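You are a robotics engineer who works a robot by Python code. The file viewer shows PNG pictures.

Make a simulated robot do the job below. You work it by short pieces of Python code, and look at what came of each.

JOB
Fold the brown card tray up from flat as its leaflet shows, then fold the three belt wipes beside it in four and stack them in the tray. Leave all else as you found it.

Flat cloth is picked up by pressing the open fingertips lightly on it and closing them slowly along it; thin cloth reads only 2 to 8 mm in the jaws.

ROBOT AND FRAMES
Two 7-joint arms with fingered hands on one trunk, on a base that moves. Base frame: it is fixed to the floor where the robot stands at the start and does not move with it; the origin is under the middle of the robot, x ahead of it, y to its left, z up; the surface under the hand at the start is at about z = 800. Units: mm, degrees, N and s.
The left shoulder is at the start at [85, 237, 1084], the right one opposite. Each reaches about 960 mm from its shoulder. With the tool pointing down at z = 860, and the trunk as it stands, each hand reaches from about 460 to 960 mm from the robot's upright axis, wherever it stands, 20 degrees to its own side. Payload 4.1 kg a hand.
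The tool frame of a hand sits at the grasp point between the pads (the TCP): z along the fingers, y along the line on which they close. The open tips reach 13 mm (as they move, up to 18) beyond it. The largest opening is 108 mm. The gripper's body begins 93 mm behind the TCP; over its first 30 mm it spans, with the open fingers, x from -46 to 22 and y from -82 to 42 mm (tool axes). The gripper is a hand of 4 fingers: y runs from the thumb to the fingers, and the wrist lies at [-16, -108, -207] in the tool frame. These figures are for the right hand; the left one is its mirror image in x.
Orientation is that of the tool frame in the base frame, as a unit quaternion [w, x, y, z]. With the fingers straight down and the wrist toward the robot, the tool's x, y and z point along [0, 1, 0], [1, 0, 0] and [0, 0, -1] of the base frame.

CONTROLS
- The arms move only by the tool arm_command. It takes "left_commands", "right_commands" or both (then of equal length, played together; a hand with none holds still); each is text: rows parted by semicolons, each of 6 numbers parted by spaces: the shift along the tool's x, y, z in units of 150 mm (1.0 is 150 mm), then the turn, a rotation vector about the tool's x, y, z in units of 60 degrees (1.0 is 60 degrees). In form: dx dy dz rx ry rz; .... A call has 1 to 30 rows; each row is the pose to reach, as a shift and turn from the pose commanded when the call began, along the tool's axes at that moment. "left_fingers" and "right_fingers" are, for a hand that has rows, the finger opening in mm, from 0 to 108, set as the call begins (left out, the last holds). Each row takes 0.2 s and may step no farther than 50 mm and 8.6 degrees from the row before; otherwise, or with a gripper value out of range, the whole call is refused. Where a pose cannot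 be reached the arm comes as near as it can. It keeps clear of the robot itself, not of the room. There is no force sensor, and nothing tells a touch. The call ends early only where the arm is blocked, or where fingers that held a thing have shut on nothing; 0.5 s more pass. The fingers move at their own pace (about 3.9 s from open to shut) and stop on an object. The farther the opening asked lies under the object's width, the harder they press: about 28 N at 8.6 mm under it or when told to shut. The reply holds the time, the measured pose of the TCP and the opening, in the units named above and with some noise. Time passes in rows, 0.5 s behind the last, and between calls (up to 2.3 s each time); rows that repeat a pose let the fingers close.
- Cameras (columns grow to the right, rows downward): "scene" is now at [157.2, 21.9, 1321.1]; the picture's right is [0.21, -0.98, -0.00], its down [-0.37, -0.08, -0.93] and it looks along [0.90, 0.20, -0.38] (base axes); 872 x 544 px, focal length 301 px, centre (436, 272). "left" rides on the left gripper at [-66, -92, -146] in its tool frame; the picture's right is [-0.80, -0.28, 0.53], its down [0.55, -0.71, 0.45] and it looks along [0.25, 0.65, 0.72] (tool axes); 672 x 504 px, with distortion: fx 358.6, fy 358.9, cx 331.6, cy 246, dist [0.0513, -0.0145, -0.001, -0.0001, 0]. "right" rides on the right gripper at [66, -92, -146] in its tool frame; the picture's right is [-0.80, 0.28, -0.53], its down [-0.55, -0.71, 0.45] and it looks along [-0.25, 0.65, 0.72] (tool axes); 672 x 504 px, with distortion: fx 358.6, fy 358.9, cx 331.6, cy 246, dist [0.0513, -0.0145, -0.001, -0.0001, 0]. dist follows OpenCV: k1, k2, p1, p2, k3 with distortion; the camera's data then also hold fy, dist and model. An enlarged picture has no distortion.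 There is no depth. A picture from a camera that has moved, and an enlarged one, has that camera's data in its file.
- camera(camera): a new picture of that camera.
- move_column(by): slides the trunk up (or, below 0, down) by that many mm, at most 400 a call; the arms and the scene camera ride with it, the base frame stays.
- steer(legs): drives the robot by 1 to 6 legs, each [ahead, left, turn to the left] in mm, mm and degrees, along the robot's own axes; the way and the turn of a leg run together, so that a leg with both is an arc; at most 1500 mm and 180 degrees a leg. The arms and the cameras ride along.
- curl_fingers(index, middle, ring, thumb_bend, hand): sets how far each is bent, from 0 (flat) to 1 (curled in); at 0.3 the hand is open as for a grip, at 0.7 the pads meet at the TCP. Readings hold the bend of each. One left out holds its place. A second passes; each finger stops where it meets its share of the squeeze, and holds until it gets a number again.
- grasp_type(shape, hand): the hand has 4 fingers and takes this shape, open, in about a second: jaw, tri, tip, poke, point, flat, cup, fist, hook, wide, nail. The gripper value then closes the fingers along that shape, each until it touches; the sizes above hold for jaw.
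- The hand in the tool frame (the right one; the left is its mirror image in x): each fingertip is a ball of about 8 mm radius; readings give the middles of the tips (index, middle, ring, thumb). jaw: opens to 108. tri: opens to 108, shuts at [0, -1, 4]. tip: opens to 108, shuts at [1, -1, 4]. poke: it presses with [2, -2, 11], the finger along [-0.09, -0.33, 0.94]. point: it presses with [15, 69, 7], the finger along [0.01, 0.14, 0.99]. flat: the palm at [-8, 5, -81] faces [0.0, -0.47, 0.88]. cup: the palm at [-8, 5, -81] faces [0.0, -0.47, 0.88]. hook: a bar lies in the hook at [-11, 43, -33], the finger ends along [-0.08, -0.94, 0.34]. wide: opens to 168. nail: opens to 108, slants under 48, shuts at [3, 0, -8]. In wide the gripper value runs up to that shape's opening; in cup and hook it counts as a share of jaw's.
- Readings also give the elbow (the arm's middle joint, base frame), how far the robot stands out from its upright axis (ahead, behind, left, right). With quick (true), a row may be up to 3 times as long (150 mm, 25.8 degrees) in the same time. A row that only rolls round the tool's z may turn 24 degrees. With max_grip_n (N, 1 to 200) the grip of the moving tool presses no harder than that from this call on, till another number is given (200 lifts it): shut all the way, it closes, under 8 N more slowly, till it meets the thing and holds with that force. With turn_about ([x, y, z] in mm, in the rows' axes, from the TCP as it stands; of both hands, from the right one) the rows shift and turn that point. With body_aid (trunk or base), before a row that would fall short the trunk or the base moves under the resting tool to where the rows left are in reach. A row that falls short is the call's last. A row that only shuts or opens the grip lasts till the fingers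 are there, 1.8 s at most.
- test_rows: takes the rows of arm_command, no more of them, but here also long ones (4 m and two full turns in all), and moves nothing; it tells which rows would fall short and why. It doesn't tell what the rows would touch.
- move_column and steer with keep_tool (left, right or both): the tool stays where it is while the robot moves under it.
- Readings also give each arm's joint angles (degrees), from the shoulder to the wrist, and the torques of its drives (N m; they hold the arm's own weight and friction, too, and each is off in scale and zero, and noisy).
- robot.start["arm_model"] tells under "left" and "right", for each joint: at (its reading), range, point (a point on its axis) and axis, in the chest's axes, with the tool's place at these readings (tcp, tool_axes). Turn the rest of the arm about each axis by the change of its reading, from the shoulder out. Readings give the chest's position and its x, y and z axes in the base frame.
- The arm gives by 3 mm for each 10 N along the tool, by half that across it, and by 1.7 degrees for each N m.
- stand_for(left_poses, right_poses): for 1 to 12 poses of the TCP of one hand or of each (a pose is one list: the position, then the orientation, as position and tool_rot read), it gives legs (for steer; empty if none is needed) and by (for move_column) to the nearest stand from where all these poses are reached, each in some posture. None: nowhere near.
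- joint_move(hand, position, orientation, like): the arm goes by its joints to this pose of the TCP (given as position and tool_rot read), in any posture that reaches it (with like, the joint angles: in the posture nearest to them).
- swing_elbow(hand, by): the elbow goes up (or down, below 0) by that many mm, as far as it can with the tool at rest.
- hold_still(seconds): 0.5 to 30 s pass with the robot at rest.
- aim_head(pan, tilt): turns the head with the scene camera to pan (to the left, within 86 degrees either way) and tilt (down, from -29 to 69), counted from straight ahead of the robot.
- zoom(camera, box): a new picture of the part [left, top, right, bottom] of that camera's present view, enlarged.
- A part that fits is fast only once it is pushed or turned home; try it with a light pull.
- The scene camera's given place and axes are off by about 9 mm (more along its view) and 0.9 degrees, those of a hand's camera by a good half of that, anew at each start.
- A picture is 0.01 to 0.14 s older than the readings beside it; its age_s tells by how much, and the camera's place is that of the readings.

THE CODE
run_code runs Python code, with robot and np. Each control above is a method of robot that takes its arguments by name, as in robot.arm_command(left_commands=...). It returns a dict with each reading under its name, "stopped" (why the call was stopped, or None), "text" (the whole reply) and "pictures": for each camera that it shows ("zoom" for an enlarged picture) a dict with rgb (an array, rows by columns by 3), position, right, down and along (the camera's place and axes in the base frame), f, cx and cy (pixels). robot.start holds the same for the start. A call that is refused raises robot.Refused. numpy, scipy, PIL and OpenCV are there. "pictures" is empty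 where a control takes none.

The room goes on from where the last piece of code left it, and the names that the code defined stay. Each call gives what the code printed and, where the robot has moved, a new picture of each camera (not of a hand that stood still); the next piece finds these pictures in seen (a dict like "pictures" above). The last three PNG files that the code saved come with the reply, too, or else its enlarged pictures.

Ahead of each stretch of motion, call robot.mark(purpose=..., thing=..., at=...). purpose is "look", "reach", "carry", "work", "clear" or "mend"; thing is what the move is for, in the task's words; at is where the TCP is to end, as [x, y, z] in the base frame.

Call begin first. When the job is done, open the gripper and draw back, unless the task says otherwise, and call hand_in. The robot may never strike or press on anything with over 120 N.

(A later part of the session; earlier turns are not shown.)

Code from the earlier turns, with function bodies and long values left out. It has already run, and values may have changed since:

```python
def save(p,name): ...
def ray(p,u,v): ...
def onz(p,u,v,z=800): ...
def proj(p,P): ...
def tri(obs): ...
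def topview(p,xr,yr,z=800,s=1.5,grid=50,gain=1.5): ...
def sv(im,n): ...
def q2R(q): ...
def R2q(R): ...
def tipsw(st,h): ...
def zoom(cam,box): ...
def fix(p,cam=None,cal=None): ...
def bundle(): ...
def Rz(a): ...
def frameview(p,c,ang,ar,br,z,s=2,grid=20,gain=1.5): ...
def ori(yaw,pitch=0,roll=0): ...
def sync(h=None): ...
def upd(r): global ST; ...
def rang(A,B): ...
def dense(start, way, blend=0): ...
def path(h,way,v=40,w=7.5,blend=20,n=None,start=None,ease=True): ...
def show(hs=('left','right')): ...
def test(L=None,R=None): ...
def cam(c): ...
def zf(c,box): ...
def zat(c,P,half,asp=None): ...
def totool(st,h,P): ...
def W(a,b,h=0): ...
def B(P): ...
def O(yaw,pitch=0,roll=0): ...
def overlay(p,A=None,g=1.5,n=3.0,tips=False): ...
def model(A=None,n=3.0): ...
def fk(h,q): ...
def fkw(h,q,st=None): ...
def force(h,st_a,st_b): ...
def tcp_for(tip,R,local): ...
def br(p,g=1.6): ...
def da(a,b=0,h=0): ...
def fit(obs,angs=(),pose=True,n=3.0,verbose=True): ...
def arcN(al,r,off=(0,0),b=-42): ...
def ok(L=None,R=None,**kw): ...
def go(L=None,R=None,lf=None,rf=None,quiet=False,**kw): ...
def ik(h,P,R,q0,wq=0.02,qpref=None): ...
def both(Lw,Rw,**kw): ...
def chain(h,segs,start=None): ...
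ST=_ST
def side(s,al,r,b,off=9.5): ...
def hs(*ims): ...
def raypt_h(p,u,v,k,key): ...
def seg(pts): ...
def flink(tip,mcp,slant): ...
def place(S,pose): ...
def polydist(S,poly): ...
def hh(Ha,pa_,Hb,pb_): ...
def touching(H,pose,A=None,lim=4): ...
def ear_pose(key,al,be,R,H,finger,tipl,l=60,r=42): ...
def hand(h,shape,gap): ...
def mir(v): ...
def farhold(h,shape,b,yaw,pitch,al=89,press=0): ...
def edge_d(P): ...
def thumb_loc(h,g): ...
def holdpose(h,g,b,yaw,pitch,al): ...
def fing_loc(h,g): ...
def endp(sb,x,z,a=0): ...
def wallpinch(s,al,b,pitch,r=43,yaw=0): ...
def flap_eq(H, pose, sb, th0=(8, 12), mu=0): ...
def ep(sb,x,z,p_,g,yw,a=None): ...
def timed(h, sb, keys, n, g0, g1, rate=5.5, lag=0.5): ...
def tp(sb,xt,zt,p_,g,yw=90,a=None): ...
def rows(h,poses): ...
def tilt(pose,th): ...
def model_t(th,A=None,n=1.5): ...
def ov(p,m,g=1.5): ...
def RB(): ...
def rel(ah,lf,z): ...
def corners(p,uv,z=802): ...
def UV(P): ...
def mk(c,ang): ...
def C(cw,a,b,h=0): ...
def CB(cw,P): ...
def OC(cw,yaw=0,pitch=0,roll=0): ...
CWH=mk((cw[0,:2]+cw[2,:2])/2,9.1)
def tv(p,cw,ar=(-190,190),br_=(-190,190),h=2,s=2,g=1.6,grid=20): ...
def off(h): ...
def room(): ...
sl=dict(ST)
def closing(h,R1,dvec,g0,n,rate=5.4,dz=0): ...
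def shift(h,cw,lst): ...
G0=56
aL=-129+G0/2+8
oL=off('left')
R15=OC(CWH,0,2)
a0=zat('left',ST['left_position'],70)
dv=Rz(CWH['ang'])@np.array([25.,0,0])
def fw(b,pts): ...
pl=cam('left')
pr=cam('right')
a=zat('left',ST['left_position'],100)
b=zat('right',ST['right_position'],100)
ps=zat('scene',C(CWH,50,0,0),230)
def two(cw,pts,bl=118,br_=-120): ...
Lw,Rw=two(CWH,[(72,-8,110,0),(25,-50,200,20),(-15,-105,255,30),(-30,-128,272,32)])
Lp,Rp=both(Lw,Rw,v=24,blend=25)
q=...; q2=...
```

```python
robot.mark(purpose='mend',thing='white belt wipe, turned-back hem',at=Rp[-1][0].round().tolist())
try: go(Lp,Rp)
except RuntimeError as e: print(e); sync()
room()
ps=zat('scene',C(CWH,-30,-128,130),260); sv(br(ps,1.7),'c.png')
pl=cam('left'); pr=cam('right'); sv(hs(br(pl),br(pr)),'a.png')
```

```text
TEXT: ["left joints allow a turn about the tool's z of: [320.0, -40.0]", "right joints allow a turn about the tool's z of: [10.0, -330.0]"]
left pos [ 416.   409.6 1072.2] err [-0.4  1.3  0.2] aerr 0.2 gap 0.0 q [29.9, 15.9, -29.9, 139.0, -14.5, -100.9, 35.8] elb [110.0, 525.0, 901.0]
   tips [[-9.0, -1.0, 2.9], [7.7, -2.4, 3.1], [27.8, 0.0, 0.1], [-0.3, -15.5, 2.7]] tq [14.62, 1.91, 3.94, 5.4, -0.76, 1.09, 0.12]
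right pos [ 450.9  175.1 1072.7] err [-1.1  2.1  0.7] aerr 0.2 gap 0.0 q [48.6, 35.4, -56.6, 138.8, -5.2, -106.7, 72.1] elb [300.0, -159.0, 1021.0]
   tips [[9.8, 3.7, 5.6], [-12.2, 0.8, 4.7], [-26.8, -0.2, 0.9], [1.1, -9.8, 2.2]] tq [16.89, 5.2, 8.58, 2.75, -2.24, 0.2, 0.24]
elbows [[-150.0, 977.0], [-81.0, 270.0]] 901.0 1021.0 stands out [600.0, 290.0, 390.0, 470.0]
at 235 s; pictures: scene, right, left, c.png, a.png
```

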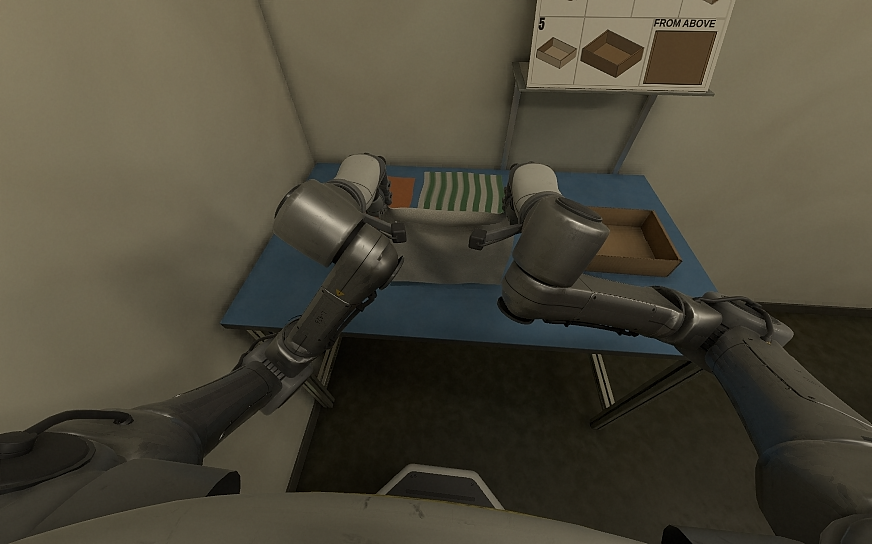

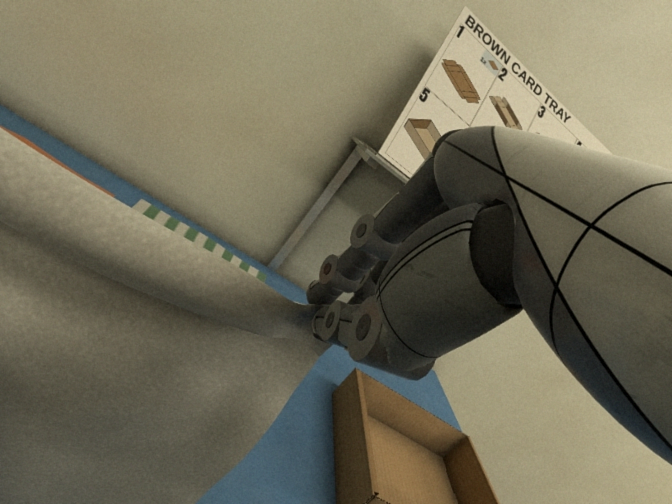

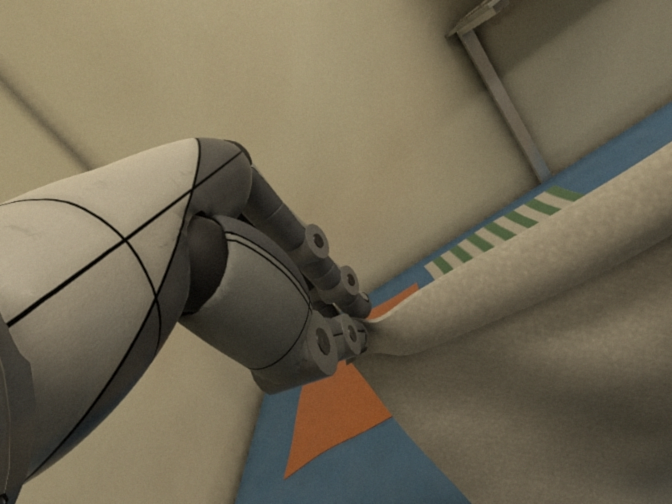

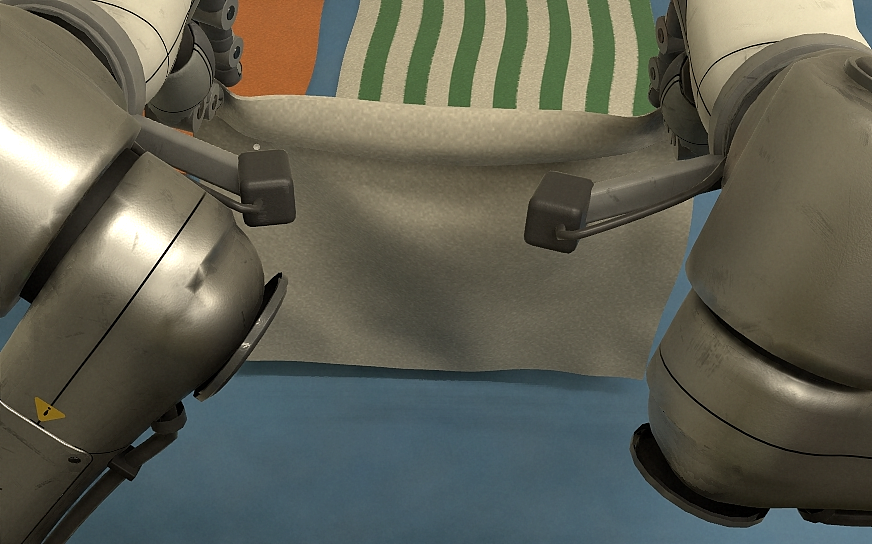

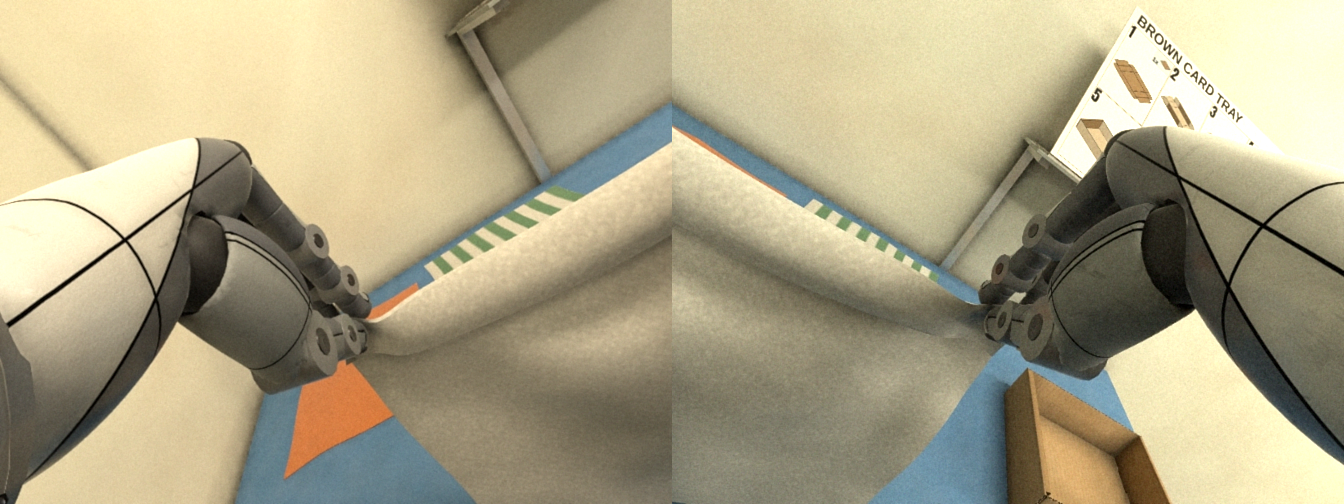

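```python
def on_a(p,u,v,cw,a0):
    o,d=ray(p,u,v); o=CB(cw,o)[0]; d=d@Rz(cw['ang']); return o+d*(a0-o[0])/d[0]
for a0 in (-35,-25,-15):
    print(a0,[on_a(ps,u,v,CWH,a0).round().tolist() for u,v in ((643,379),(450,371),(260,361))])
print([CB(CWH,onz(ps,u,v,800)).round().tolist() for u,v in ((600,388),(450,381),(260,376))])
print(CB(CWH,tipsw(ST,'left')).round(1),CB(CWH,tipsw(ST,'right')).round(1))
```

```text
-35 [[-35.0, -262.0, 49.0], [-35.0, -138.0, 43.0], [-35.0, -12.0, 38.0]]
-25 [[-25.0, -264.0, 36.0], [-25.0, -138.0, 30.0], [-25.0, -8.0, 25.0]]
-15 [[-15.0, -267.0, 23.0], [-15.0, -137.0, 16.0], [-15.0, -5.0, 12.0]]
[[[-7.0, -241.0, 0.0]], [[-11.0, -137.0, 0.0]], [[-19.0, -5.0, 0.0]]]
[[-29.5 -17.7 269.2]
 [-30.6  -1.  268.3]
 [-30.1  19.1 272.2]
 [-41.9  -9.  261.7]] [[ -26.7 -236.   269.9]
 [ -29.6 -258.   269.1]
 [ -32.5 -272.6  271.8]
 [ -39.9 -244.7  265.7]]
at 235 s; pictures: none, as the robot has not moved
```

```python
Lw,Rw=two(CWH,[(-16,-128,250,30),(130,-128,103,2)])
Lp,Rp=both(Lw,Rw,v=20,blend=10); print(len(Lp))
robot.mark(purpose='work',thing='white belt wipe, first fold',at=C(CWH,25,-248,22).round().tolist())
try: go(Lp,Rp)
except RuntimeError as e: print(e); sync()
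room()
ps=zat('scene',C(CWH,50,-128,30),240); sv(br(ps,1.7),'c.png')
pl=cam('left'); pr=cam('right')
CW2=mk(C(CWH,50,-128)[:2],CWH['ang'])
sv(hs(tv(ps,CW2),tv(pl,CW2)),'b.png')
```

```text
13
TEXT: ["left joints allow a turn about the tool's z of: [120.0, -40.0]", "right joints allow a turn about the tool's z of: [60.0, -120.0]"]
left pos [574.1 434.6 903.9] err [-0.2  1.   0.9] aerr 0.3 gap 0.0 q [39.9, 14.0, -22.5, 92.9, 8.7, -88.6, 33.8] elb [169.0, 512.0, 943.0]
   tips [[-9.0, -1.0, 2.9], [7.7, -2.4, 3.1], [27.8, 0.0, 0.1], [-0.3, -15.5, 2.7]] tq [21.33, 3.19, 4.08, 8.02, -1.12, 0.76, 0.06]
right pos [609.2 199.4 904. ] err [-0.8  1.1  1. ] aerr 0.2 gap 0.0 q [52.4, 29.4, -51.8, 94.6, 25.1, -82.0, 62.2] elb [317.0, -115.0, 1028.0]
   tips [[9.8, 3.7, 5.6], [-12.2, 0.8, 4.7], [-26.8, -0.2, 0.9], [1.1, -9.8, 2.2]] tq [22.26, 5.28, 9.68, 3.46, -2.27, 0.19, 0.21]
elbows [[-94.0, 954.0], [-57.0, 311.0]] 943.0 1028.0 stands out [780.0, 290.0, 360.0, 430.0]
at 239 s; pictures: scene, right, left, c.png, b.png
```

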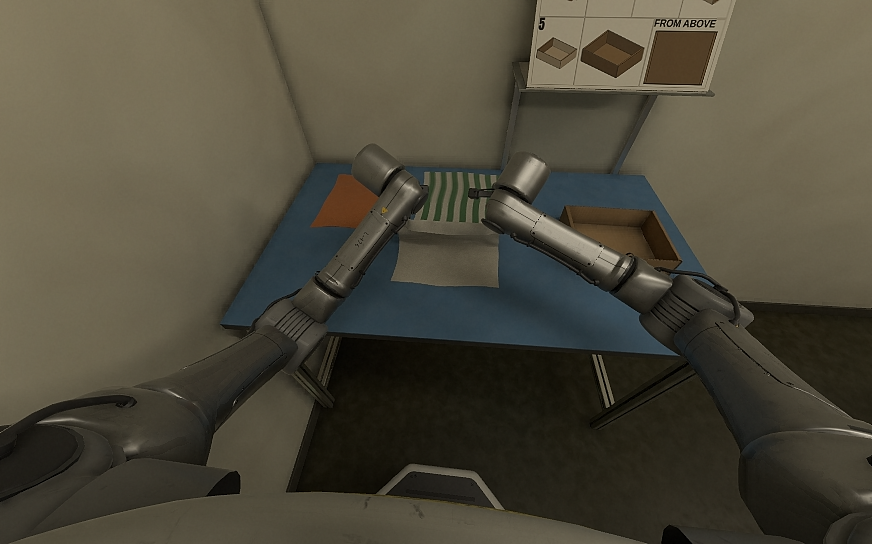

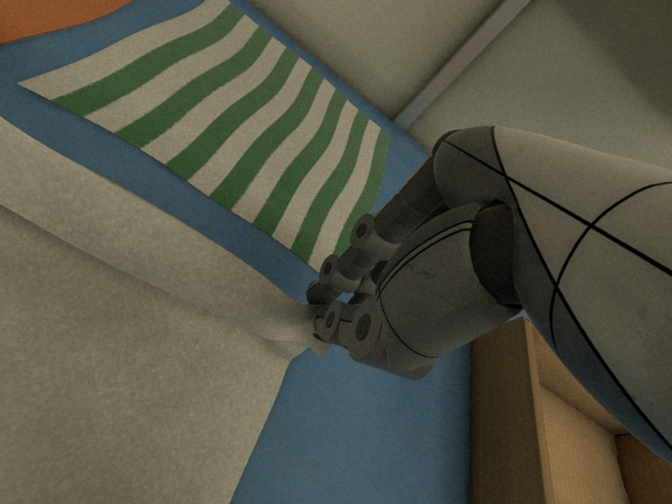

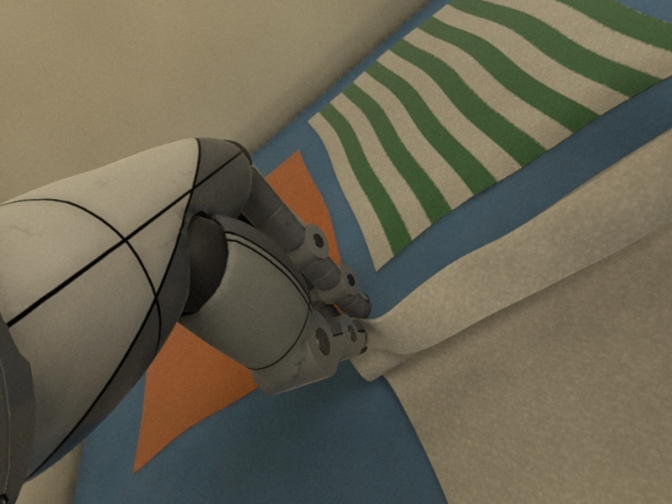

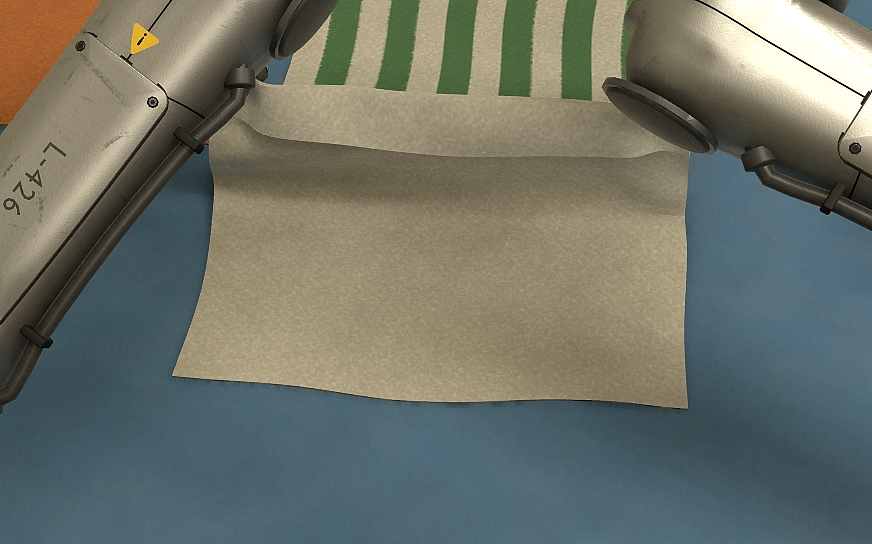

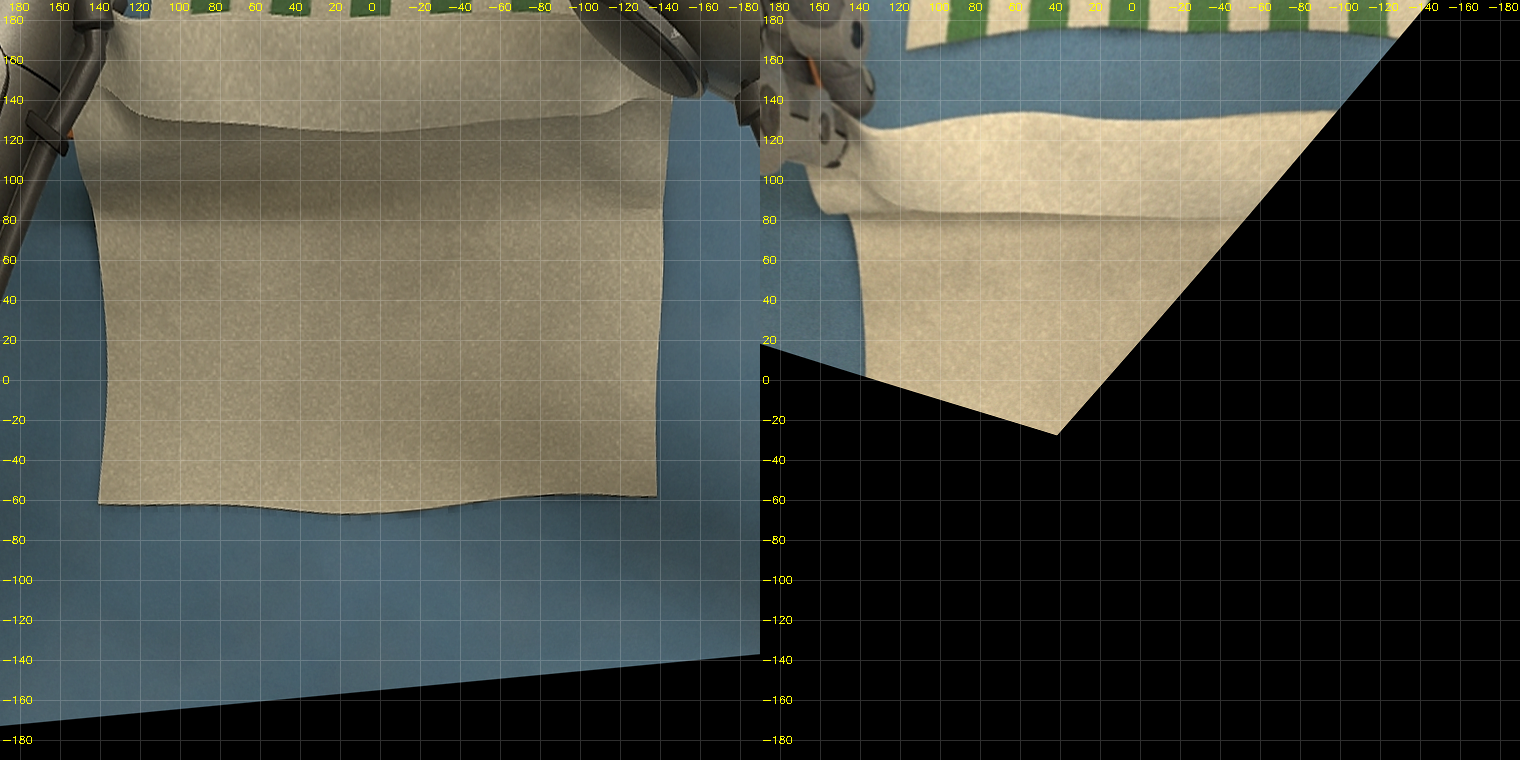

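```python
Lw,Rw=two(CWH,[(104,-128,99,-5),(70,-128,80,-13),(46,-128,54,-20),(38,-128,35,-25)],bl=119,br_=-119)
Rw=[(P+Rz(CWH['ang'])@np.array([2.,0,0]),R) for P,R in Rw]
Lp,Rp=both(Lw,Rw,v=17,blend=10); print(len(Lp))
try: go(Lp,Rp)
except RuntimeError as e: print(e); sync()
room()
ps=zat('scene',C(CWH,50,-128,30),240); sv(br(ps,1.7),'c.png')
pl=cam('left'); pr=cam('right')
sv(hs(tv(pl,CW2,ar=(-120,130)),tv(pr,CW2,ar=(-120,130))),'b.png')
```

```text
9
TEXT: ["left joints allow a turn about the tool's z of: [110.0, -70.0]", "right joints allow a turn about the tool's z of: [70.0, -110.0]"]
left pos [483.4 421.  835.3] err [0.1 0.9 0.3] aerr 0.1 gap 0.0 q [38.7, 14.0, -23.0, 90.6, 23.8, -107.4, 35.4] elb [163.0, 512.0, 936.0]
   tips [[-9.0, -1.0, 2.9], [7.7, -2.4, 3.1], [27.8, 0.0, 0.1], [-0.3, -15.5, 2.7]] tq [20.45, 3.12, 4.53, 8.04, -1.04, 0.48, 0.03]
right pos [520.3 186.4 836. ] err [-0.7  1.3  1. ] aerr 0.2 gap 0.0 q [50.6, 27.2, -49.9, 92.4, 45.9, -95.1, 59.0] elb [310.0, -105.0, 1013.0]
   tips [[9.8, 3.7, 5.6], [-9.3, 2.6, 4.3], [-26.8, -0.2, 0.9], [1.1, -9.8, 2.2]] tq [22.04, 4.88, 9.35, 3.86, -2.04, 0.09, 0.28]
elbows [[-100.0, 955.0], [-62.0, 322.0]] 936.0 1013.0 stands out [730.0, 290.0, 360.0, 420.0]
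at 242 s; pictures: scene, right, left, c.png, b.png
```

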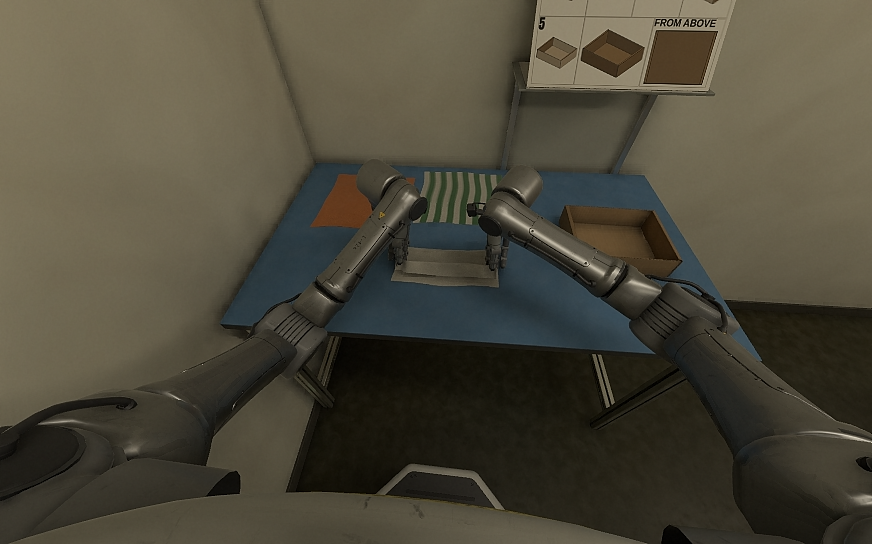

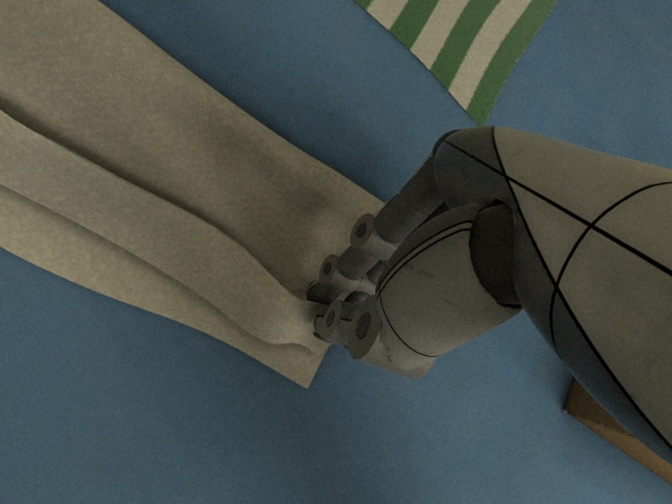

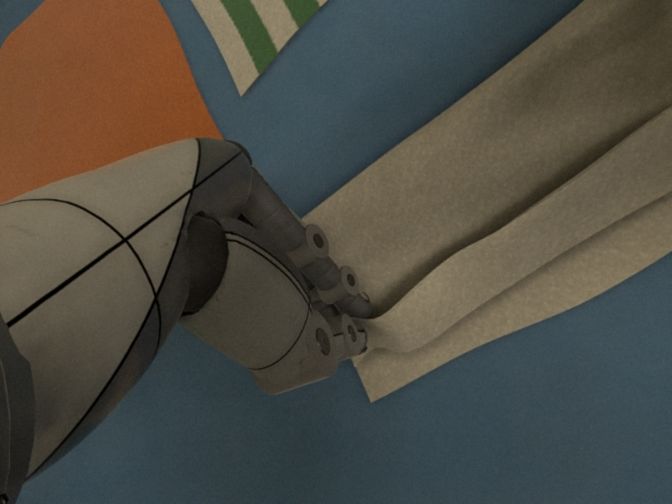

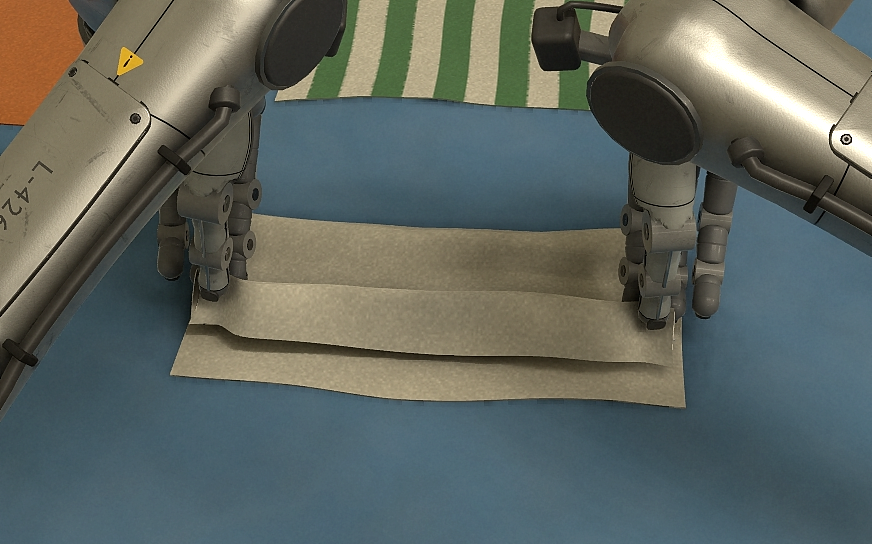

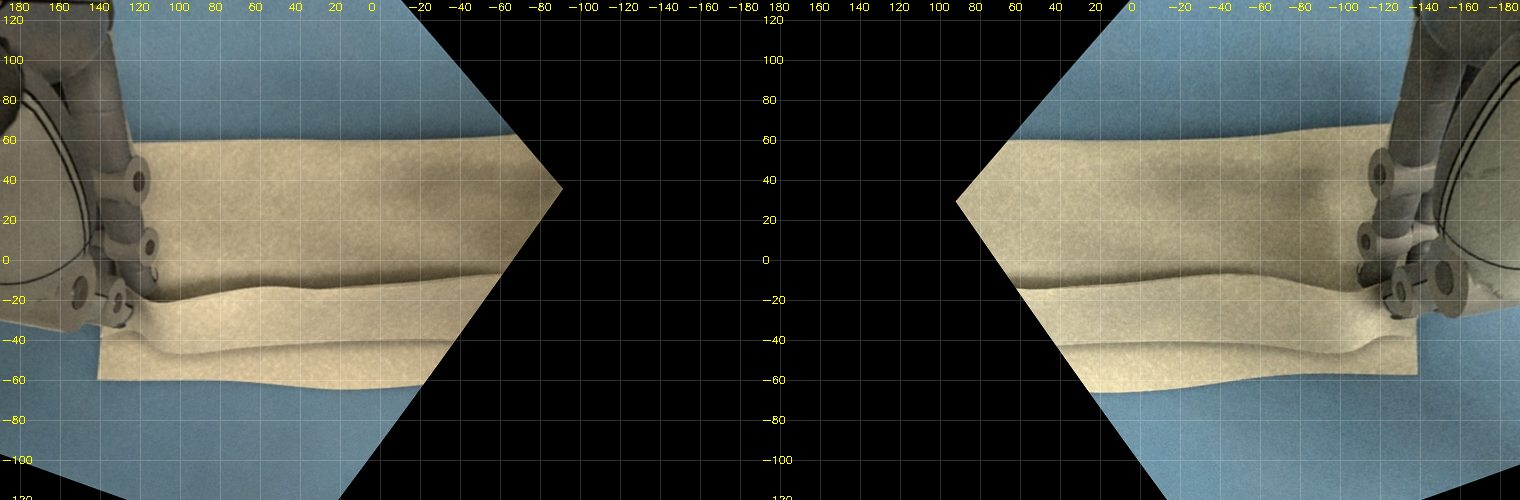

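```python
def prof(p,cw,P):
    o=CB(cw,p['position'])[0]; return o
def cut(p1,a1,p2,a2,cw,h0=2):
    # an edge along b seen at apparent a1, a2 (on the plane h0) from two cameras -> its true (a,h)
    o1=CB(cw,p1['position'])[0][[0,2]]; o2=CB(cw,p2['position'])[0][[0,2]]
    d1=np.array([a1,h0])-o1; d2=np.array([a2,h0])-o2
    t=np.linalg.solve(np.c_[d1,-d2],o2-o1); return (o1+d1*t[0]).round(1)
A=[CB(CW2,onz(ps,u,v,802))[0].round(1) for u,v in ((440,229),(440,291),(440,354),(440,400))]; print(A)
print('crease',cut(ps,A[0][0],pl,60,CW2),'crest',cut(ps,A[1][0],pl,-12,CW2),'hem edge',cut(ps,A[2][0],pl,-41,CW2),'low edge',cut(ps,A[3][0],pl,-64,CW2))
```

```text
[array([61. ,  2.4,  2. ]), array([12.4, -1.2,  2. ]), array([-33.6,  -4.6,   2. ]), array([-65.2,  -7. ,   2. ])]
crease [59.1  4. ] crest [-15.2  33.7] hem edge [-40.7  10.9] low edge [-64.2   0.7]
at 242 s; pictures: none, as the robot has not moved
```

```python
def two(cw,pts,bl=119,br_=-119):
    return ([(C(cw,a_,bl+db,h),OC(cw,0,p_)) for a_,db,h,p_ in pts],[(C(cw,a_,br_+db,h),OC(cw,0,p_)) for a_,db,h,p_ in pts])
L1,R1=both(*two(CWH,[(85,-128,80,-14),(136,-128,101,-6)]),v=22,blend=12)
L2w,R2w=two(CWH,[(85,-128,50,-22),(52,-128,21,-26),(38,-128,18,-16)])
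L2=path('left',L2w,v=17,w=4,blend=6,start=L1[-1]); R2=path('right',R2w,v=17,w=4,blend=6,start=R1[-1],n=len(L2))
print(len(L1),len(L2),len(R2))
robot.mark(purpose='mend',thing='white belt wipe, first fold',at=R2[-1][0].round().tolist())
try: go(L1+L2,R1+R2)
except RuntimeError as e: print(e); sync()
ps=zat('scene',C(CWH,50,-128,30),240); sv(br(ps,1.7),'c.png')
pl=cam('left'); pr=cam('right')
sv(hs(tv(pl,CW2,ar=(-120,130)),tv(pr,CW2,ar=(-120,130))),'b.png')
```

```text
7 11 11
TEXT: ["left joints allow a turn about the tool's z of: [130.0, -40.0]", "right joints allow a turn about the tool's z of: [120.0, -120.0]"]
left pos [482.9 421.7 818.4] err [-0.4  1.6  0.4] aerr 0.2 gap 0.0 q [33.2, 14.3, -25.1, 95.9, 16.8, -100.0, 35.8] elb [132.0, 516.0, 913.0]
   tips [[-9.0, -1.0, 2.9], [7.7, -2.4, 3.1], [27.8, 0.0, 0.1], [-0.3, -15.5, 2.7]] tq [19.41, 2.16, 4.35, 7.34, -1.0, 0.41, 0.03]
right pos [520.5 186.4 819. ] err [-0.5  1.3  1. ] aerr 0.1 gap 0.0 q [46.3, 28.2, -52.2, 97.4, 35.5, -89.9, 62.0] elb [292.0, -121.0, 992.0]
   tips [[9.8, 3.7, 5.6], [-9.3, 2.6, 4.3], [-26.8, -0.2, 0.9], [0.4, -9.3, 1.5]] tq [20.48, 4.35, 8.8, 3.71, -2.02, 0.19, 0.1]
at 247 s; pictures: scene, right, left, c.png, b.png
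```

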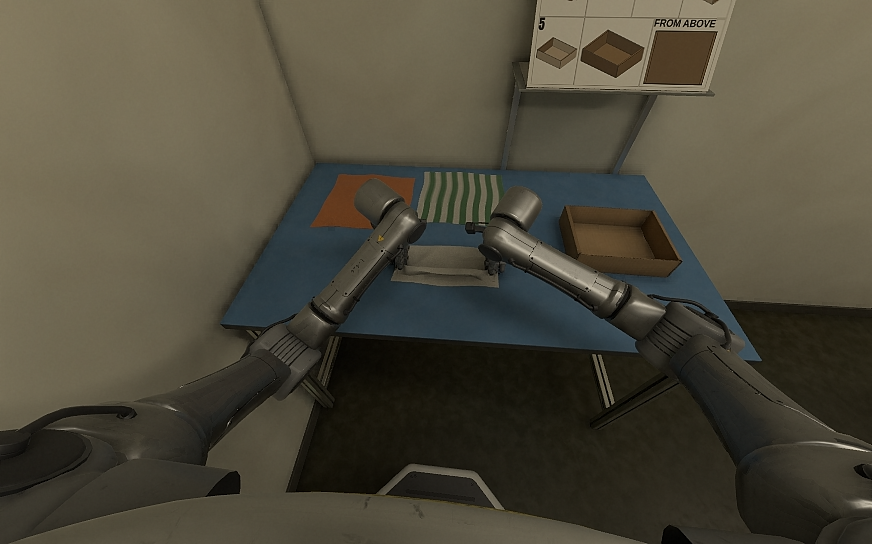

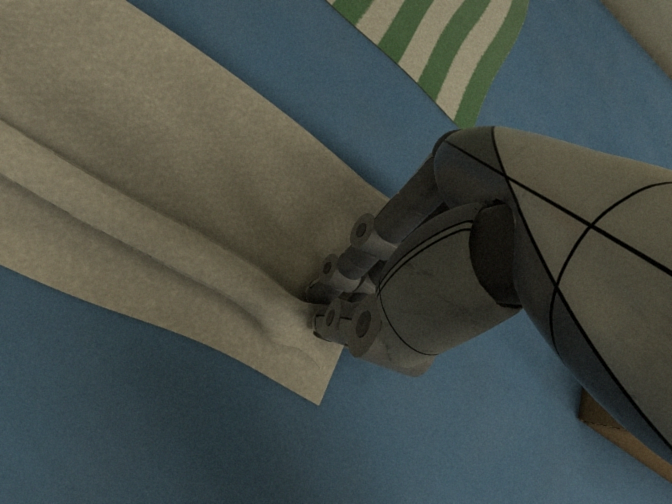

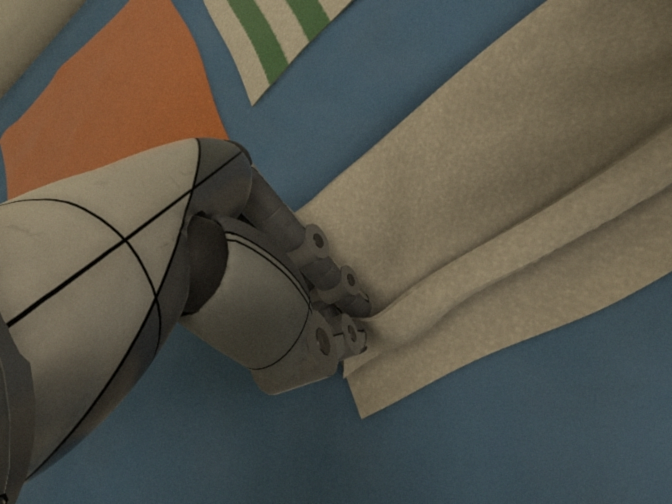

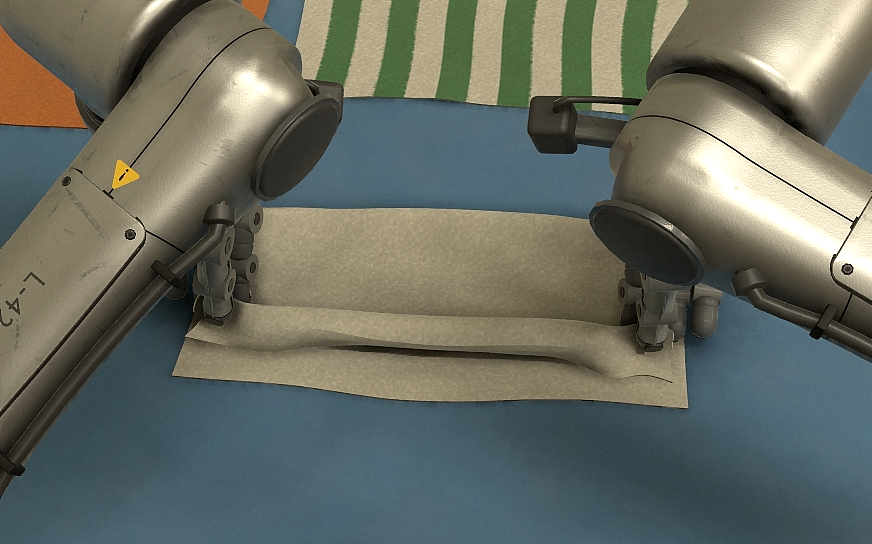

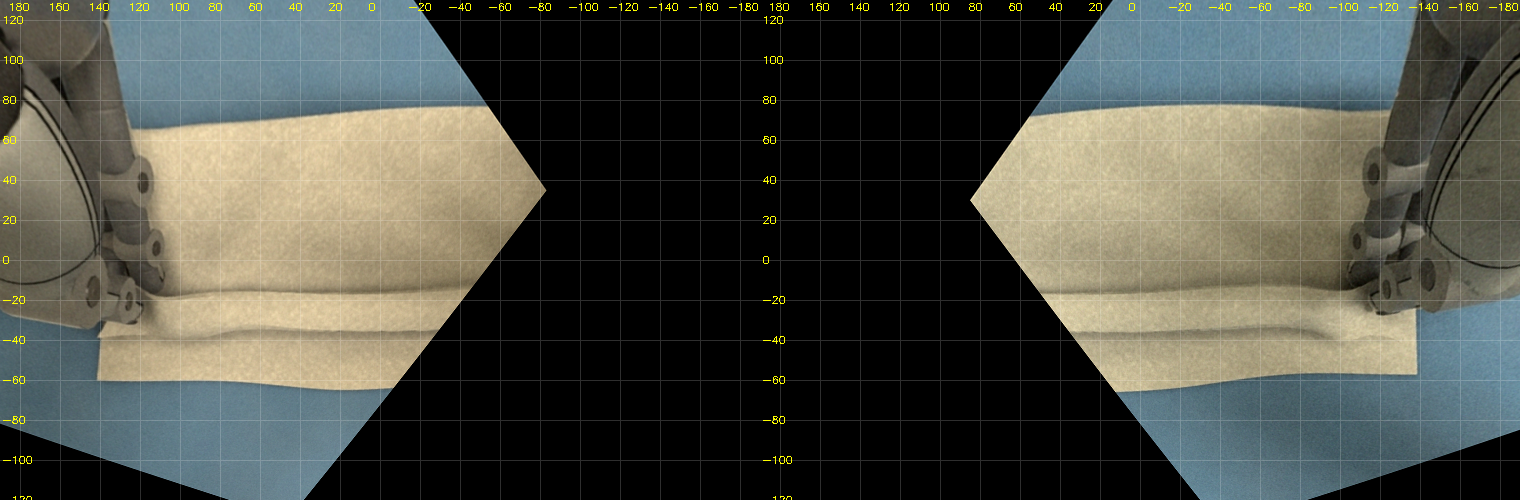

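```python
Lp,Rp=both(*two(CWH,[(43,-128,27,-22),(48,-128,37,-28)]),v=8,w=4,blend=4)
try: go(Lp,Rp,quiet=True)
except RuntimeError as e: print(e); sync()
ps=zat('scene',C(CWH,30,-128,20),200); sv(br(ps,1.7),'c.png')
pl=cam('left'); pr=cam('right')
sv(hs(tv(pl,CW2,ar=(-120,130)),tv(pr,CW2,ar=(-120,130))),'b.png')
```

```text
TEXT: ["left joints allow a turn about the tool's z of: [100.0, -60.0]", "right joints allow a turn about the tool's z of: [60.0, -90.0]"]
at 251 s; pictures: scene, right, left, c.png, b.png
```

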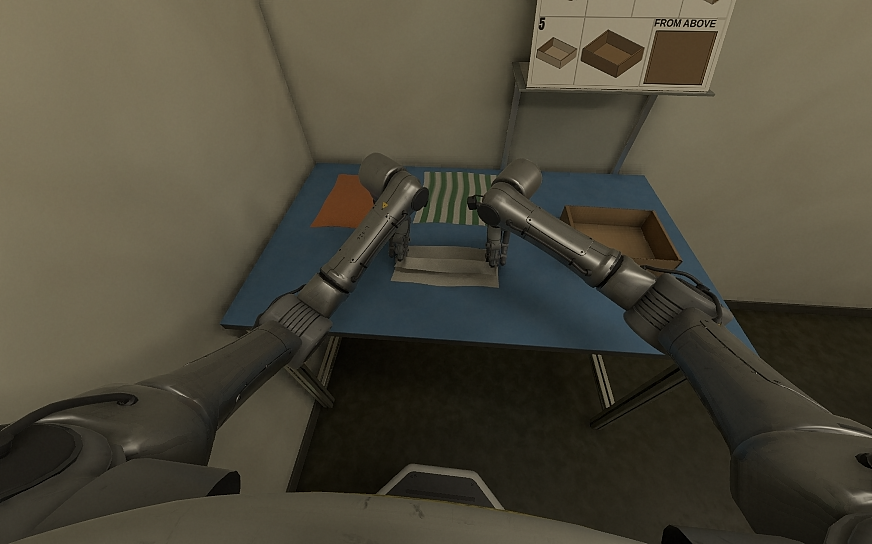

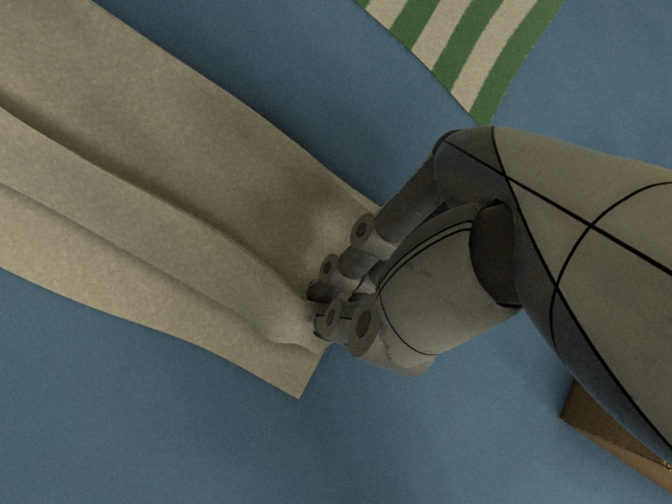

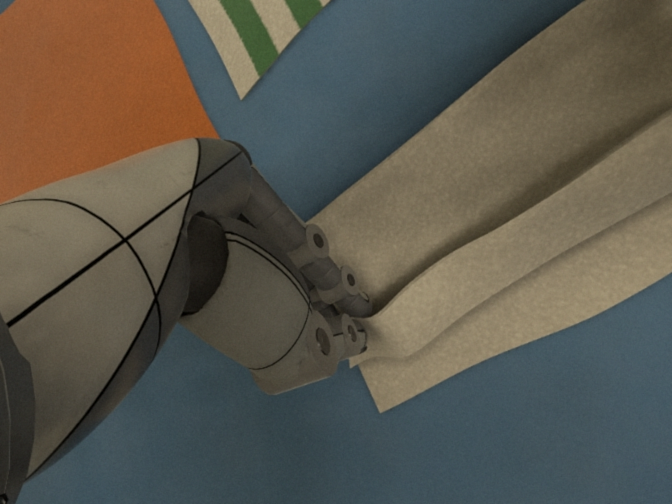

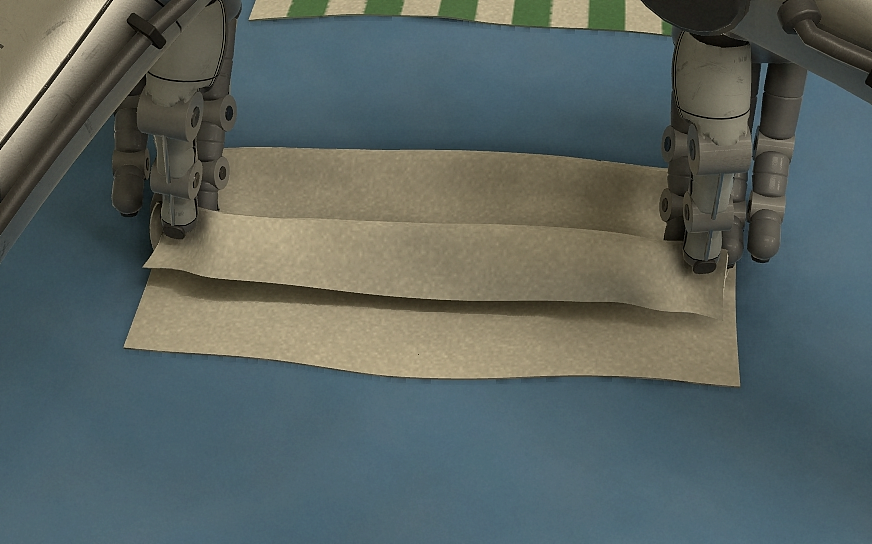

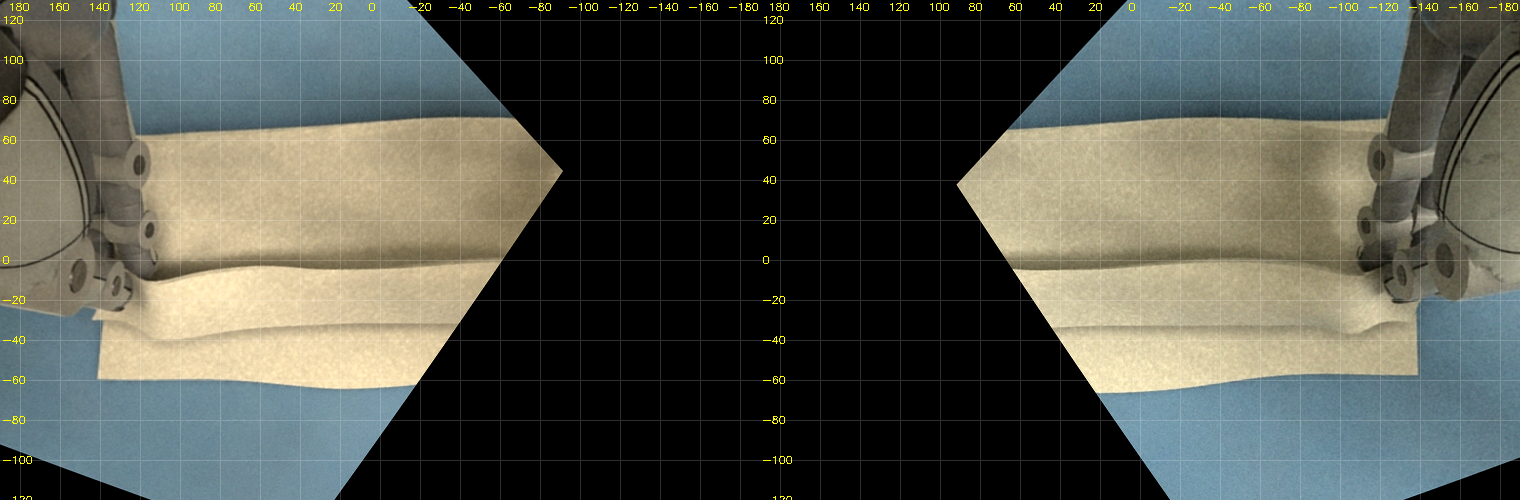

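```python
Lp,Rp=both(*two(CWH,[(49,-128,27,-27),(50,-128,19.5,-23),(42,-128,18.5,-17),(28,-128,18.5,-10)]),v=7,w=3,blend=3)
print(len(Lp))
try: go(Lp,Rp,quiet=True)
except RuntimeError as e: print(e); sync()
ps=zat('scene',C(CWH,30,-128,20),200); sv(br(ps,1.7),'c.png')
pl=cam('left'); pr=cam('right')
sv(hs(tv(pl,CW2,ar=(-120,130)),tv(pr,CW2,ar=(-120,130))),'b.png')
```

```text
9
TEXT: ["left joints allow a turn about the tool's z of: [170.0, -40.0]", "right joints allow a turn about the tool's z of: [110.0, -150.0]"]
at 255 s; pictures: scene, right, left, c.png, b.png
```

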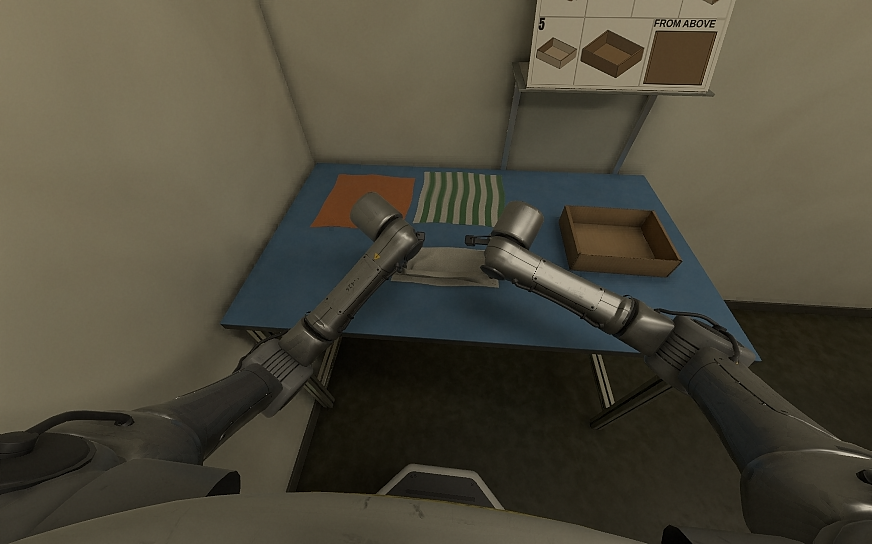

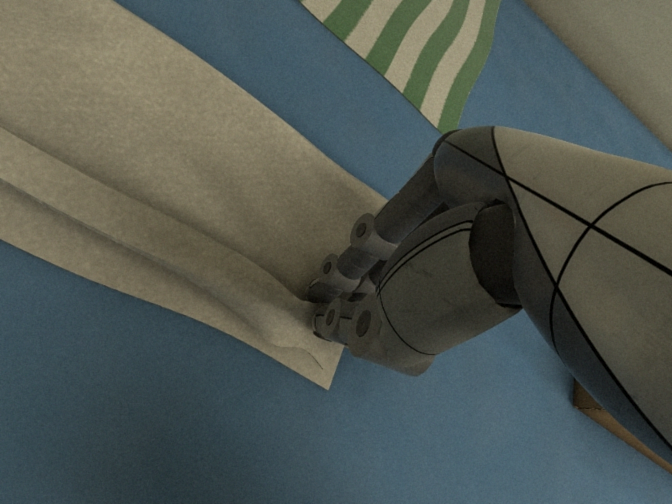

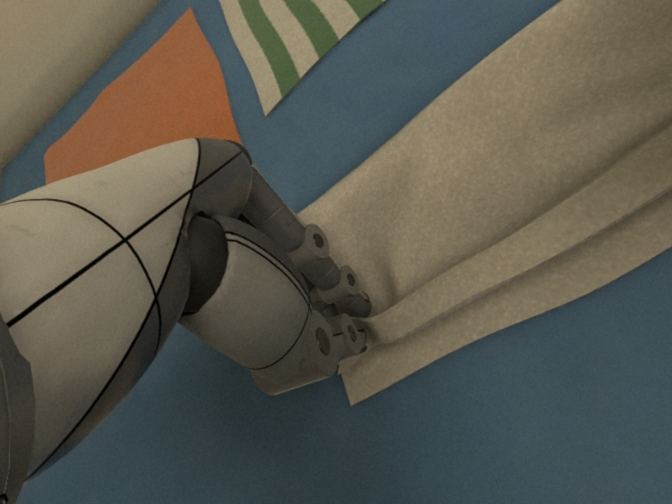

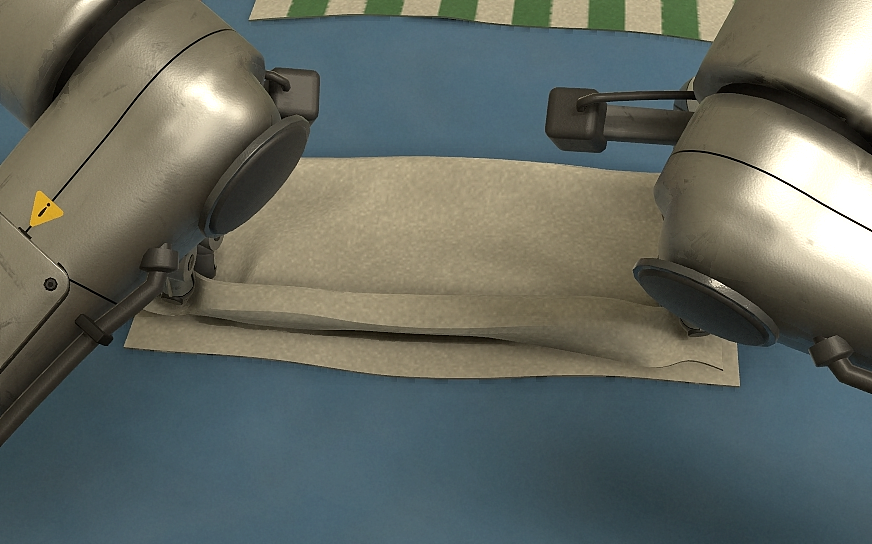

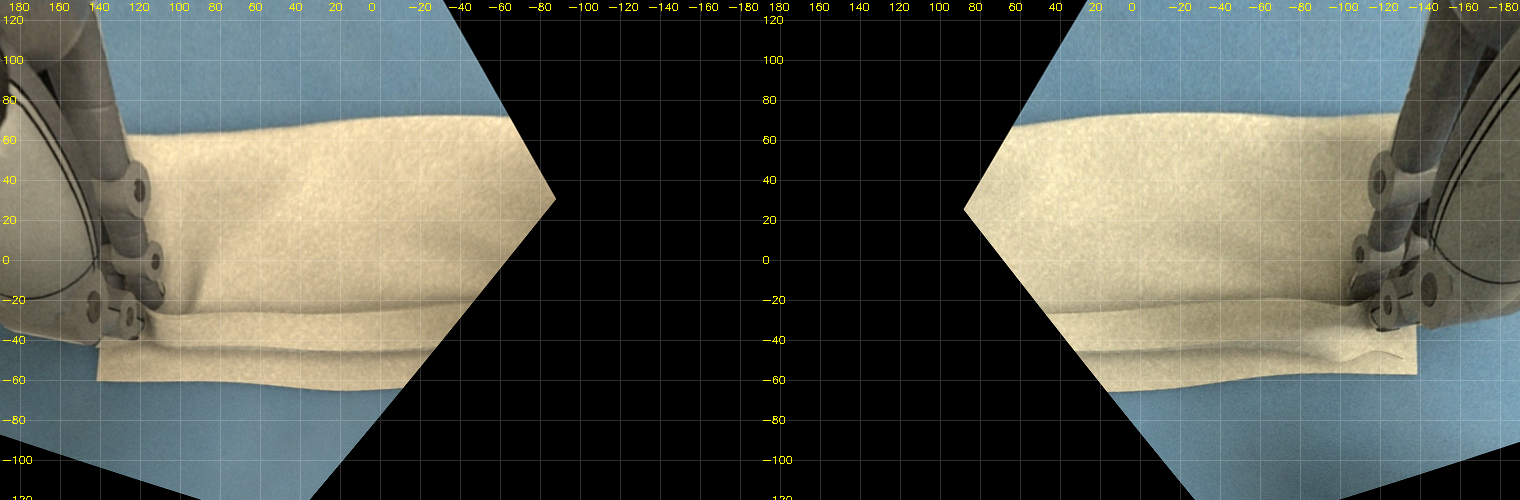

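```python
L1,R1=both(*two(CWH,[(29,-128,27,-18),(29,-128,35,-26)]),v=9,w=6,blend=3)
L2w,R2w=two(CWH,[(30,-128,28,-25),(32,-128,22,-20)])
L2=path('left',L2w,v=7,w=4,blend=2,start=L1[-1]); R2=path('right',R2w,v=7,w=4,blend=2,start=R1[-1],n=len(L2))
go(L1+L2,R1+R2,quiet=True)
ps0=zat('scene',C(CWH,30,-128,20),200)
L3,R3=two(CWH,[(32,-128,22,-19),(31,-128,23,-17),(30,-128,26,-14),(30,-128,34,-10),(30,-128,48,-5),(32,-128,66,0),(35,-128,80,0)])
robot.mark(purpose='clear',thing='white belt wipe',at=R3[-1][0].round().tolist())
go(L3,R3,lf=56,rf=56)
ps=zat('scene',C(CWH,30,-128,20),200); sv(hs(br(ps0,1.7),br(ps,1.7)),'c.png')
pl=cam('left'); pr=cam('right')
sv(hs(tv(pl,CW2,ar=(-120,130)),tv(pr,CW2,ar=(-120,130))),'b.png')
```

```text
TEXT: ["left joints allow a turn about the tool's z of: [120.0, -40.0]", "right joints allow a turn about the tool's z of: [70.0, -120.0]"]
TEXT: ["left joints allow a turn about the tool's z of: [230.0, -40.0]", "right joints allow a turn about the tool's z of: [40.0, -240.0]"]
left pos [479.9 420.3 880. ] err [-0.5  0.7  0. ] aerr 0.4 gap 55.9 q [29.4, 16.3, -26.7, 110.2, 7.5, -96.6, 38.4] elb [108.0, 529.0, 902.0]
   tips [[-9.2, 35.7, 4.3], [9.8, 35.7, 4.1], [27.9, 36.0, 1.3], [3.3, -35.4, 3.5]] tq [17.97, 2.03, 5.19, 8.31, -1.12, 0.71, 0.05]
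right pos [517.5 185.7 880.9] err [-0.5  1.1  0.9] aerr 0.5 gap 56.1 q [44.9, 32.6, -54.4, 111.2, 21.3, -90.4, 68.7] elb [286.0, -151.0, 996.0]
   tips [[8.9, 34.9, 3.9], [-9.5, 36.2, 3.7], [-26.4, 35.8, 0.3], [-3.4, -36.1, 3.1]] tq [19.06, 4.38, 9.63, 3.86, -2.27, 0.14, 0.22]
at 262 s; pictures: scene, right, left, c.png, b.png
```

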